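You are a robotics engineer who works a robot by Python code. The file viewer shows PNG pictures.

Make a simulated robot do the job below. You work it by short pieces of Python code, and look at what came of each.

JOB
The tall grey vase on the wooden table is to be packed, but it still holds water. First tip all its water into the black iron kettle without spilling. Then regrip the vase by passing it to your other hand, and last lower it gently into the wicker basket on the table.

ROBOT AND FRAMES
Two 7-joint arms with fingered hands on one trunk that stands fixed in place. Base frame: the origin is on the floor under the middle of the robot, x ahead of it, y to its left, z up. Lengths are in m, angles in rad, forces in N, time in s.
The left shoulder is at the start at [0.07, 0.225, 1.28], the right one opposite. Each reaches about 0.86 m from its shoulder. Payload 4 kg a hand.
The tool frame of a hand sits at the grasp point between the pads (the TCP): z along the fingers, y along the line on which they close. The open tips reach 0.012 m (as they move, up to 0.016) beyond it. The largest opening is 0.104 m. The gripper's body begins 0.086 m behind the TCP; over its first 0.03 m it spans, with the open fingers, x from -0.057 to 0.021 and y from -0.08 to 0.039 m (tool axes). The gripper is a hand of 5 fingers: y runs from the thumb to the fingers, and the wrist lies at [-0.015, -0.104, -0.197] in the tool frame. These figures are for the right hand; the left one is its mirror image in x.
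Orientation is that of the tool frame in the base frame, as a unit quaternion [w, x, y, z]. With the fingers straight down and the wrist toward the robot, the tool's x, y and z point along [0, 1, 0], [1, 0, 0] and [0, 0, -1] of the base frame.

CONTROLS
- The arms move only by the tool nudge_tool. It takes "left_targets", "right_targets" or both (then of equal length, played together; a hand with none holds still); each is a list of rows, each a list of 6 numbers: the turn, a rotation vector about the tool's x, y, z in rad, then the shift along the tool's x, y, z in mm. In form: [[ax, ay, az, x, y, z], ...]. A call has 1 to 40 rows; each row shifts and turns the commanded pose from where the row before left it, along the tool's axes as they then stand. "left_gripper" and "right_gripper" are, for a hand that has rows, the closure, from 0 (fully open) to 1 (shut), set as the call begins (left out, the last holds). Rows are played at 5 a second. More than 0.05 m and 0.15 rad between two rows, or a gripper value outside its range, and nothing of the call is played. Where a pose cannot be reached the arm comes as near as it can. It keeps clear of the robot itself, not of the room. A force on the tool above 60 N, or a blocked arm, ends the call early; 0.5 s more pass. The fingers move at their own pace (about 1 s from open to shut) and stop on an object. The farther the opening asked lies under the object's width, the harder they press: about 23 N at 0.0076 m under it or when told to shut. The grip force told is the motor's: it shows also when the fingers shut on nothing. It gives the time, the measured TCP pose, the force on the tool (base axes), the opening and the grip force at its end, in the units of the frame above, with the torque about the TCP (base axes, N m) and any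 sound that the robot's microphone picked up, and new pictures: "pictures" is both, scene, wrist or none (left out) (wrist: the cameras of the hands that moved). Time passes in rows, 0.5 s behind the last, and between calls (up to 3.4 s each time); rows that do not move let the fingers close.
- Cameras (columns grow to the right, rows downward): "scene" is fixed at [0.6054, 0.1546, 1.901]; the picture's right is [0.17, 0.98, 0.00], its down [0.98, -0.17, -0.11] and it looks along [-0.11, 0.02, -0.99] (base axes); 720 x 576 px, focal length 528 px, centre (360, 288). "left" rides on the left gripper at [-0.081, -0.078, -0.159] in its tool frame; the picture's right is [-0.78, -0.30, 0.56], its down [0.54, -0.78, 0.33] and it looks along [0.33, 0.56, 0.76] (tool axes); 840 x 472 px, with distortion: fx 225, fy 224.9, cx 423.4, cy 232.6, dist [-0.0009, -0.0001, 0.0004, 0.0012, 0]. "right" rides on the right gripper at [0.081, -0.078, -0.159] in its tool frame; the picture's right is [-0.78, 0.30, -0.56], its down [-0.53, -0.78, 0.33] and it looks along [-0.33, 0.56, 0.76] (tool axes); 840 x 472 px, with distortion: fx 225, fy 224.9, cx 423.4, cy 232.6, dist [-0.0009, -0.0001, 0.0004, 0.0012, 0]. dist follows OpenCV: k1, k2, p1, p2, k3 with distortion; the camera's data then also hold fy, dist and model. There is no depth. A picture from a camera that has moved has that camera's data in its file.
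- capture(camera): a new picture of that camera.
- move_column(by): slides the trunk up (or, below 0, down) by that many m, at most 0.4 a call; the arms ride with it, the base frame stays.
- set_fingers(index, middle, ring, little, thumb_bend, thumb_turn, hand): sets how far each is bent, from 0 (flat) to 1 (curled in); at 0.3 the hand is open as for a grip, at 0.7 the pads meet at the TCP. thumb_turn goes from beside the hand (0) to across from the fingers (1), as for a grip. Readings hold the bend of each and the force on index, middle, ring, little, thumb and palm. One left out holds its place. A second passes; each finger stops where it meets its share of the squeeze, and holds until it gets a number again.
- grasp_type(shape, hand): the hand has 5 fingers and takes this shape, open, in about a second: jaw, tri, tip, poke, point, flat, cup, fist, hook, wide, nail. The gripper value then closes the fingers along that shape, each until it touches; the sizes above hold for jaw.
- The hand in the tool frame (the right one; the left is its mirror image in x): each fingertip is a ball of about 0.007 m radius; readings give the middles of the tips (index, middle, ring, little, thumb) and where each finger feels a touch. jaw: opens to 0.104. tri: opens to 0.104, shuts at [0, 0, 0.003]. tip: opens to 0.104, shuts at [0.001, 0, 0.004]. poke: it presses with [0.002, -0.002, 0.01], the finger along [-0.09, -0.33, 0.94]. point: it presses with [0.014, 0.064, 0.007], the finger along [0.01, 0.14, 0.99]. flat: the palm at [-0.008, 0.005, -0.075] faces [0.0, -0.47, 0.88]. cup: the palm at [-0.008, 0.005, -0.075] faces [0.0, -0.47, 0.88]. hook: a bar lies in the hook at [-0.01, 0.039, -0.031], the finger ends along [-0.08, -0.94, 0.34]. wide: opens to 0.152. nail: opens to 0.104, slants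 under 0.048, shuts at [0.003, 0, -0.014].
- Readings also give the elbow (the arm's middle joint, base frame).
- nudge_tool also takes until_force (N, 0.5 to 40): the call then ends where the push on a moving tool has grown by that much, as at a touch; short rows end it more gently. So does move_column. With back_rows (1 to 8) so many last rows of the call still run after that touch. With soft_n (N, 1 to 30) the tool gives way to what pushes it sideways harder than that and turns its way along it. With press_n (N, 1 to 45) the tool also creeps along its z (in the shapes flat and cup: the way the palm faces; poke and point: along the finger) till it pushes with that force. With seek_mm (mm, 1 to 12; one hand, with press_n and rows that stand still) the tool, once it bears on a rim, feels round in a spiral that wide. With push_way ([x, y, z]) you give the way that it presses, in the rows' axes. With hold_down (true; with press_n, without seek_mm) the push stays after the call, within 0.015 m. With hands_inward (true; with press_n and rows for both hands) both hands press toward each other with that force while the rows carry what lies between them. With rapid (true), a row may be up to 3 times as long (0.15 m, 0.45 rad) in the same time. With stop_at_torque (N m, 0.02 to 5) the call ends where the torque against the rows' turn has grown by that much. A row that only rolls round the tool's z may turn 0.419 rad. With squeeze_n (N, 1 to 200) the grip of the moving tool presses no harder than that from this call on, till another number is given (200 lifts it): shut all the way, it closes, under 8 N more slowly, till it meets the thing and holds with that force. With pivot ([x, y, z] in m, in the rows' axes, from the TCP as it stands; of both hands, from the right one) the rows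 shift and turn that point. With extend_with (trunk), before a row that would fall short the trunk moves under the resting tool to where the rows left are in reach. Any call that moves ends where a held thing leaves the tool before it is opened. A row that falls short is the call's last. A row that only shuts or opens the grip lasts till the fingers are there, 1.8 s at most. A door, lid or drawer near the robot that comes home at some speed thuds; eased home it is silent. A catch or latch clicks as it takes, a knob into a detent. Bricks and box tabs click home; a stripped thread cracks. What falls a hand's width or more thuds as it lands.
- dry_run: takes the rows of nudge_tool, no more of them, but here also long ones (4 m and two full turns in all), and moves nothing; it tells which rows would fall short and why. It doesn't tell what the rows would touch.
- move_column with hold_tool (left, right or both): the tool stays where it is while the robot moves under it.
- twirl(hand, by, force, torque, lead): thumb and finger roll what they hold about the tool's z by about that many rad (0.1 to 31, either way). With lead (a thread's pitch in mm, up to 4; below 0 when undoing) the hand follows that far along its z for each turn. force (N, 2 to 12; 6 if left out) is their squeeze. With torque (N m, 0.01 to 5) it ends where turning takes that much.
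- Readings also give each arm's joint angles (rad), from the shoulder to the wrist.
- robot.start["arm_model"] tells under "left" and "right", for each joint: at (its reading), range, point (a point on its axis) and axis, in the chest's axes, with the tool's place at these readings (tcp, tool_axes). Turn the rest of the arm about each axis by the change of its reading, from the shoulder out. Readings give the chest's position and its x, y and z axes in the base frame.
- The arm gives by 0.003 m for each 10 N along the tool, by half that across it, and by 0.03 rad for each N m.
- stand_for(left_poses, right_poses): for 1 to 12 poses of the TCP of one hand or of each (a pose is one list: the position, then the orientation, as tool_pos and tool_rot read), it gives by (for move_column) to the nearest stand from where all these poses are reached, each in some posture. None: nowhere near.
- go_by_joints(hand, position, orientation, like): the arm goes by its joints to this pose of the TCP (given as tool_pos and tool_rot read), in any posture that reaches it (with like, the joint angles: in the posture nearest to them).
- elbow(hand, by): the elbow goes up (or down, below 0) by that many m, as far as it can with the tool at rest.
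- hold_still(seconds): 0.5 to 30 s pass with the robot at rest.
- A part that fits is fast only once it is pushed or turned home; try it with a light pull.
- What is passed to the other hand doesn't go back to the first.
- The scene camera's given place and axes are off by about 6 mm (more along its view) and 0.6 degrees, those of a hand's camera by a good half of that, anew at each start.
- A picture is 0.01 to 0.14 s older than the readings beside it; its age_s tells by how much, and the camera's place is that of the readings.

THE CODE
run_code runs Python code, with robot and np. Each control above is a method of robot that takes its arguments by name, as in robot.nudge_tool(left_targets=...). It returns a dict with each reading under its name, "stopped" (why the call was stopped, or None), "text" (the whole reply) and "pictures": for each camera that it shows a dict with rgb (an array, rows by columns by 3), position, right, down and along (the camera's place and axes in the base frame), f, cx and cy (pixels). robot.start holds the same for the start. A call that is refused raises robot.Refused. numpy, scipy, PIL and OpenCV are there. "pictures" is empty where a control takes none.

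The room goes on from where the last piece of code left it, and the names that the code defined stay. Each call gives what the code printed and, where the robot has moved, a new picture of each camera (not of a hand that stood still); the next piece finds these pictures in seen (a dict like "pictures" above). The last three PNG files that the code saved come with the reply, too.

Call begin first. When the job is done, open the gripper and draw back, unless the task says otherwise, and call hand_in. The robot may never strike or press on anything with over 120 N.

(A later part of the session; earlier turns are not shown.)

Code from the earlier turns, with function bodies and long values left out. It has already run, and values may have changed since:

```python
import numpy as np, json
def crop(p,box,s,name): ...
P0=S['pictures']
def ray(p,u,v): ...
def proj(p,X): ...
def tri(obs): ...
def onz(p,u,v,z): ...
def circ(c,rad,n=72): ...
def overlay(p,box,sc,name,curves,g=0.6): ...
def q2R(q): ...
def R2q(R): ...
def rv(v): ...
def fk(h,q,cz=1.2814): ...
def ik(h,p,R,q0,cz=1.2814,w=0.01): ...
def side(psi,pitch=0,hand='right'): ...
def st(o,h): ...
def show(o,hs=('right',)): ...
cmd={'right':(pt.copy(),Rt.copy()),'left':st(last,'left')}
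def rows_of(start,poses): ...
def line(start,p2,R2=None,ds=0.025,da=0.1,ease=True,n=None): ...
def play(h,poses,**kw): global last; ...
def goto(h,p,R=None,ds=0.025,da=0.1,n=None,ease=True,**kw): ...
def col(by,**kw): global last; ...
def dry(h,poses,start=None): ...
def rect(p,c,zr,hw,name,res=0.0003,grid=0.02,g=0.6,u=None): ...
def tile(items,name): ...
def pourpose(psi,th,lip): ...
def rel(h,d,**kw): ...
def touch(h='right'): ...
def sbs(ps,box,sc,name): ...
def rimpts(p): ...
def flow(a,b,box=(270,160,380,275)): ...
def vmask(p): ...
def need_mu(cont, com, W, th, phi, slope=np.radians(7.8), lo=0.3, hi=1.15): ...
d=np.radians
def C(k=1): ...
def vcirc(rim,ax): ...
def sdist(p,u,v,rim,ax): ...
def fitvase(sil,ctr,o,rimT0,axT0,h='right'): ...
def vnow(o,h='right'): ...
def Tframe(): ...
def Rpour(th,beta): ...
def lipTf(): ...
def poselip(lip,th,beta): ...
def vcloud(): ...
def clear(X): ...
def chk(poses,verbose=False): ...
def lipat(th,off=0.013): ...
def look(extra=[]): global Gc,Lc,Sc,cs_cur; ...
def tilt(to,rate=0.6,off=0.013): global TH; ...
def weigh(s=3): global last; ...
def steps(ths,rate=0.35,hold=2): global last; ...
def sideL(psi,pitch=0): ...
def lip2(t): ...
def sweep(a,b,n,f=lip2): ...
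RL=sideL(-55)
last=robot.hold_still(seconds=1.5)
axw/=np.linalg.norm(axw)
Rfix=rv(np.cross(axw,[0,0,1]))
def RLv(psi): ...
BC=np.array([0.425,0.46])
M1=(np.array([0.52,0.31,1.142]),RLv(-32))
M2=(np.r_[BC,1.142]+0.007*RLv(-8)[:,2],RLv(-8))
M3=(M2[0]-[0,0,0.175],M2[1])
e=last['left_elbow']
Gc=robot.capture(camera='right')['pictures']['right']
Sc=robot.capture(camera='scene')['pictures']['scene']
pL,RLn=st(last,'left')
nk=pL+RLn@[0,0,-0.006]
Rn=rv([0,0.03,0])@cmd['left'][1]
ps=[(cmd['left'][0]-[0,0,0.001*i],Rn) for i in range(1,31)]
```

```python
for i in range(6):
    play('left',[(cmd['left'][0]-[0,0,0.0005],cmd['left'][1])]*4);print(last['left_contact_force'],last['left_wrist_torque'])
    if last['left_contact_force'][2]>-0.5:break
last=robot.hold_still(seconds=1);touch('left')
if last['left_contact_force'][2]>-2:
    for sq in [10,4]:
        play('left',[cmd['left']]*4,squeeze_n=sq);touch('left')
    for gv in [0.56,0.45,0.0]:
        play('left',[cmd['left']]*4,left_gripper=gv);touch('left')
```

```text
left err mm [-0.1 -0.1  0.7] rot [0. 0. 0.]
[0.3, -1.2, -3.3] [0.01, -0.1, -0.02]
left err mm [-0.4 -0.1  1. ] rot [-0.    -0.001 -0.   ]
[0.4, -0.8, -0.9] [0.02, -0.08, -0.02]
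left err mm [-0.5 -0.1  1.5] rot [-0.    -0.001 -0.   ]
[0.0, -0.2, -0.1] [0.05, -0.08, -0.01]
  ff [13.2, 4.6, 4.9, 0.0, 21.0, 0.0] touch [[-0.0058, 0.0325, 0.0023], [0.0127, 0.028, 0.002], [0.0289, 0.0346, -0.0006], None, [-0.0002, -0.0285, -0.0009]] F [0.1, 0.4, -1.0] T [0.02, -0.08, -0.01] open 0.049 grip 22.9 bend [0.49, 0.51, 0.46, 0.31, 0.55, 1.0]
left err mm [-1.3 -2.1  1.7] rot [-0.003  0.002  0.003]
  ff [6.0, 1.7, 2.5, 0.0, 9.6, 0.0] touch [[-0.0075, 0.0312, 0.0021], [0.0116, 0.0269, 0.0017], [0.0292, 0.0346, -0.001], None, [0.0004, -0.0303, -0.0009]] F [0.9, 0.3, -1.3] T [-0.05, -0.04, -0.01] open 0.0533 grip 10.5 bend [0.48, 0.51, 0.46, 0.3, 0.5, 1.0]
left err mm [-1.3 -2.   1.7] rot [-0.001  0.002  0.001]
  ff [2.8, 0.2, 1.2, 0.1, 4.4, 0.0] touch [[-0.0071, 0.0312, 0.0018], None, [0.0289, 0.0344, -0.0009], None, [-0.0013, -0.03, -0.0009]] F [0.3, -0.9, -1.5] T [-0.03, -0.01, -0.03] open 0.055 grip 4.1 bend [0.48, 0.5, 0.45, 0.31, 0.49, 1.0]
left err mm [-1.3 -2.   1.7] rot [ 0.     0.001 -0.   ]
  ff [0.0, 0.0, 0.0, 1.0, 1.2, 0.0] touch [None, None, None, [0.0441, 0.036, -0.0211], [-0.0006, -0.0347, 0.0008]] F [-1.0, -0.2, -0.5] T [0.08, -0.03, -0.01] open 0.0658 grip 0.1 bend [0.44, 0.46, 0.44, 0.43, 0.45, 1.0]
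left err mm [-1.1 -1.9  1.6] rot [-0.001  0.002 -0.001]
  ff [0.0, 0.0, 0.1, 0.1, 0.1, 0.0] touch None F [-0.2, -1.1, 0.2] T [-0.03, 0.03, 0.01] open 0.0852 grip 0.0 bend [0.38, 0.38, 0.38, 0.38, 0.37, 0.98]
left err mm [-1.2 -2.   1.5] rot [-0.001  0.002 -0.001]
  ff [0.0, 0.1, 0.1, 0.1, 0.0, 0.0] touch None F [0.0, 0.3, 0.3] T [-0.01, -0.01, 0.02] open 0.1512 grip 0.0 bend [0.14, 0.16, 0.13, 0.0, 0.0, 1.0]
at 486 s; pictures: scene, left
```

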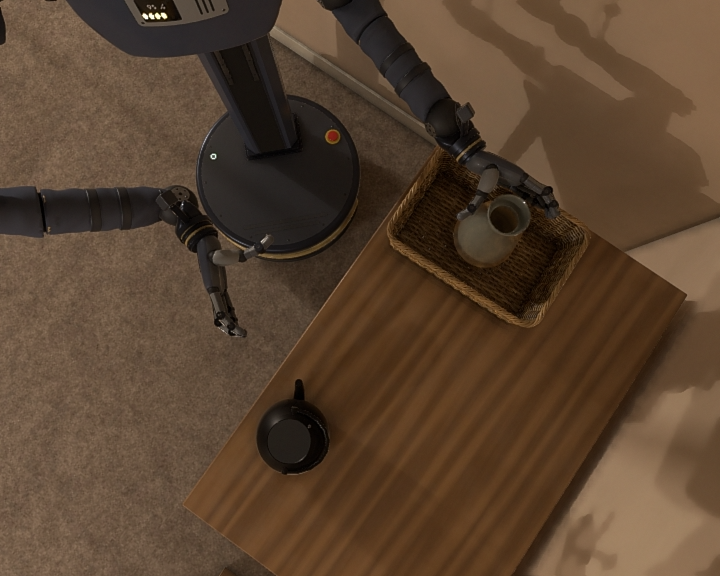

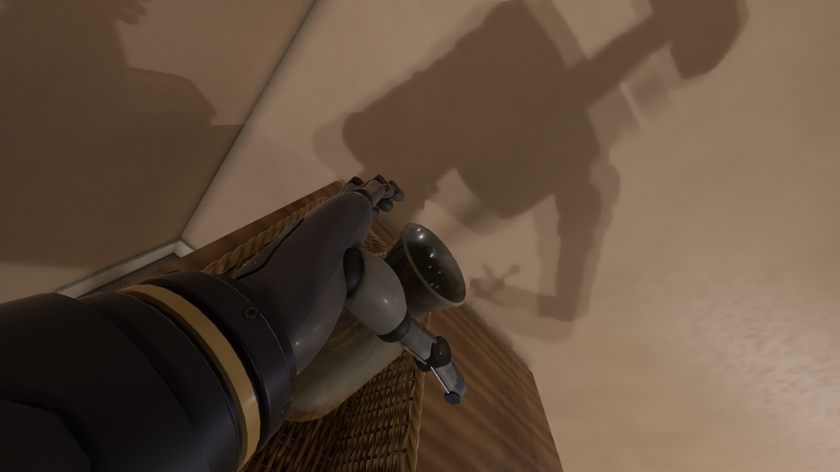

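```python
rel('left',[0,-0.003,-0.028],ds=0.006);touch('left')
goto('left',cmd['left'][0]+[0,0,0.03],ds=0.008);touch('left')
col(0.10);touch('left')
goto('left',[0.42,0.25,1.17],sideL(-25),ds=0.015,da=0.05)
last=robot.hold_still(seconds=3);show(last,('left','right'))
Sc=robot.capture(camera='scene')['pictures']['scene']
sbs([P0['scene'],Sc],(230,120,610,500),2,'a.png')
```

```text
left err mm [ 0.2 -0.7  0.3] rot [0. 0. 0.]
  ff [0.0, 0.1, 0.1, 0.1, 0.1, 0.1] touch None F [-0.1, 0.1, 0.7] T [0.01, -0.02, 0.0] open 0.1512 grip 0.1 bend [0.14, 0.16, 0.13, 0.0, 0.0, 1.0]
left err mm [-1.6 -0.3 -0.2] rot [0.002 0.003 0.001]
  ff [0.0, 0.0, 0.0, 0.0, 0.1, 0.0] touch None F [0.1, 0.1, -0.2] T [-0.01, 0.01, 0.0] open 0.1512 grip 0.0 bend [0.14, 0.16, 0.13, 0.0, 0.0, 1.0]
  ff [0.0, 0.0, 0.1, 0.0, 0.1, 0.1] touch None F [-0.9, 0.1, -0.3] T [-0.03, -0.03, -0.01] open 0.1512 grip 0.0 bend [0.14, 0.16, 0.13, 0.0, 0.0, 1.0]
left err mm [ 1.  -1.5  0.8] rot [ 0.003 -0.006  0.005]
t 499.7 stopped None chest [0.0007, 0.0002, 1.4298] sound None
  left pos [0.4209, 0.2485, 1.1705] rot [0.693, 0.153, 0.689, -0.15] F [0.2, -0.5, -0.1] T [-0.02, 0.0, -0.03]
   open 0.1512 grip 0.1 ff [0.0, 0.0, 0.1, 0.1, 0.0, 0.1] q [-0.646, -0.045, 0.07, 2.278, -1.187, -0.143, 2.758] el [-0.1119, 0.2106, 1.1564]
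  right pos [0.4749, 0.0145, 1.1025] rot [-0.369, 0.577, 0.387, 0.617] F [0.0, -0.8, 0.6] T [0.01, -0.01, 0.01]
   open 0.1523 grip 0.0 ff [0.1, 0.0, 0.1, 0.1, 0.0, 0.0] q [0.93, 0.536, -2.039, 1.777, -1.115, -1.239, -2.56] el [0.299, -0.3767, 1.2509]
at 500 s; pictures: scene, right, left, a.png
```

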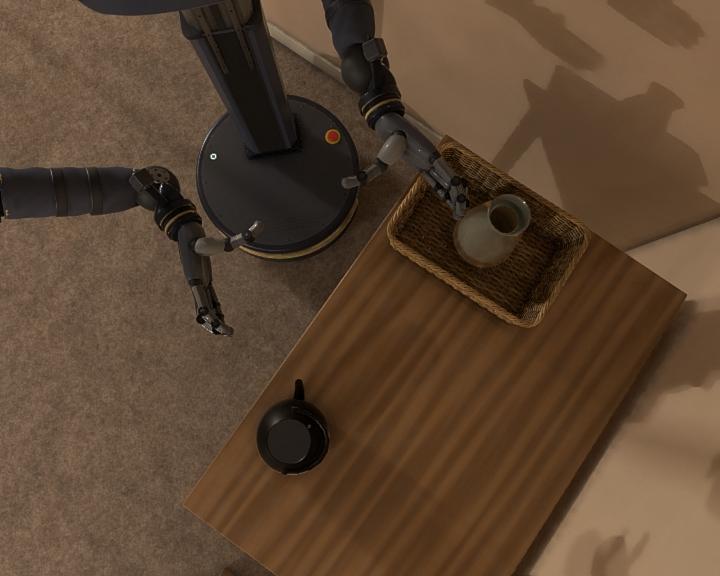

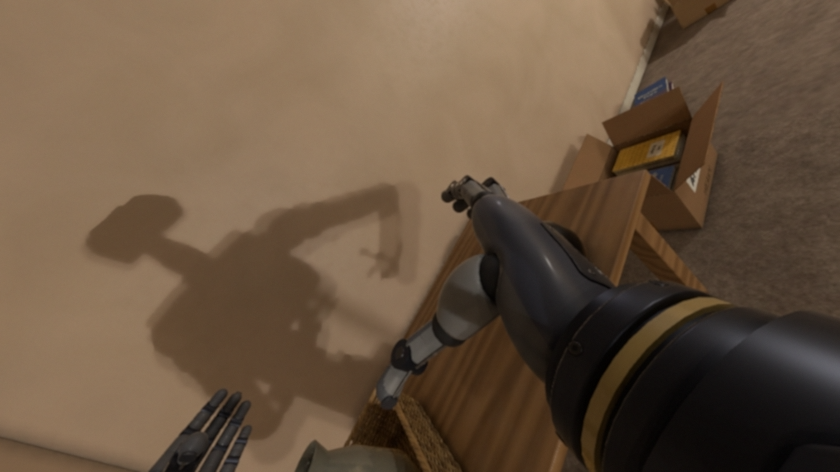

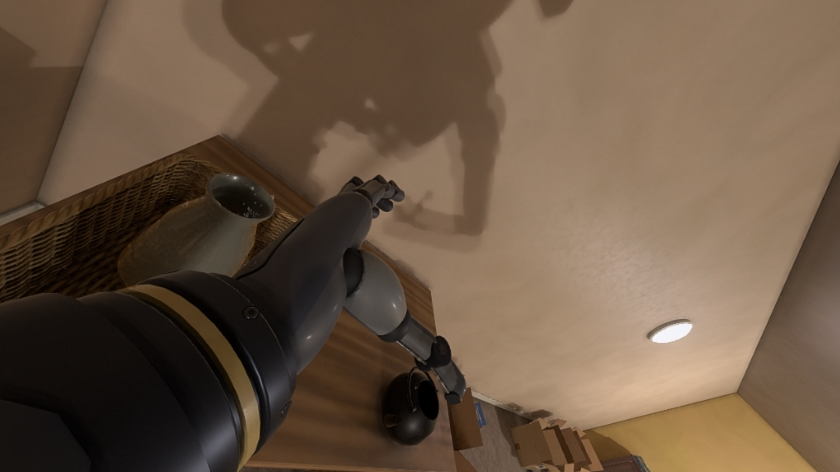

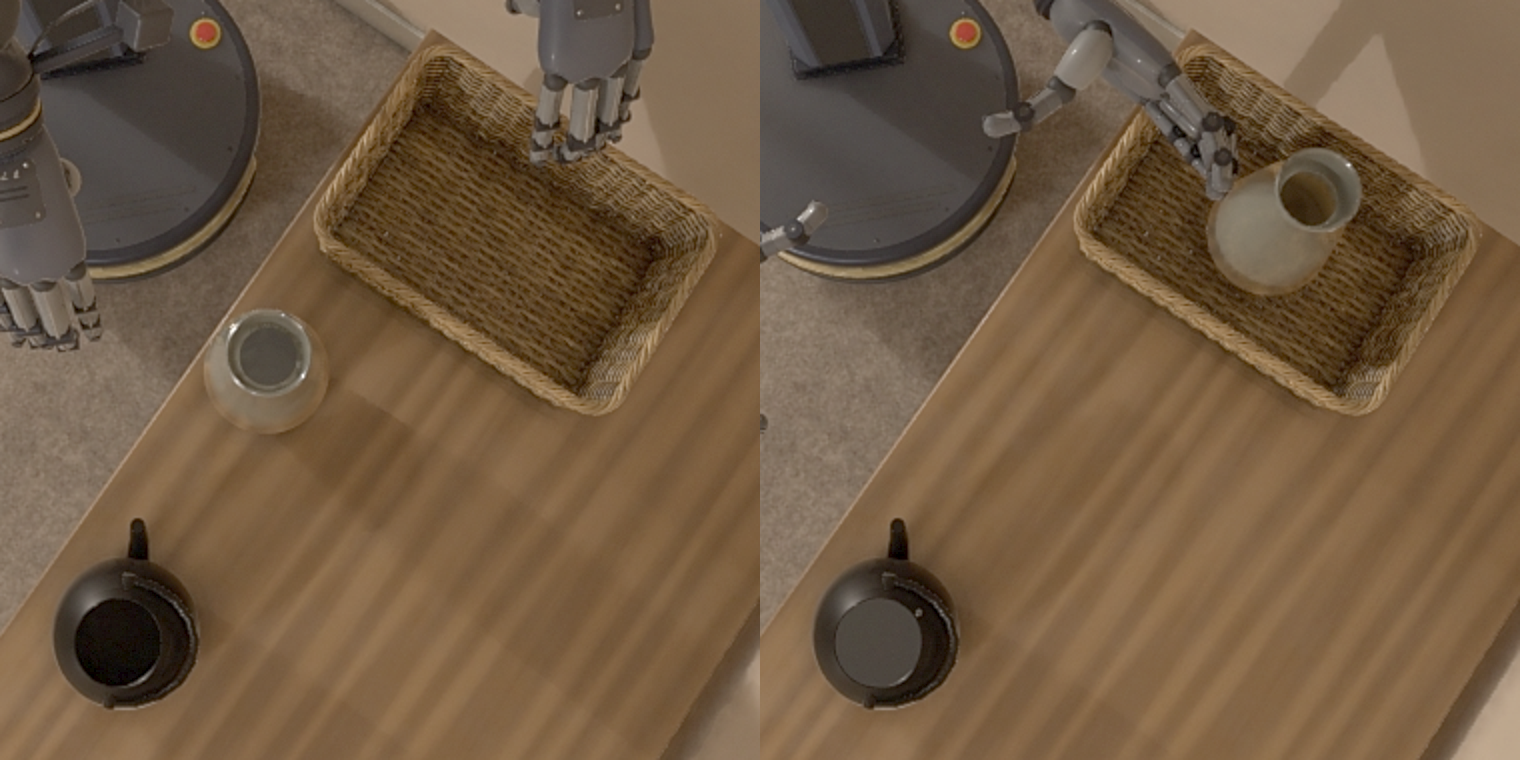

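Request:
hand_in()

```text
Handed in.
```

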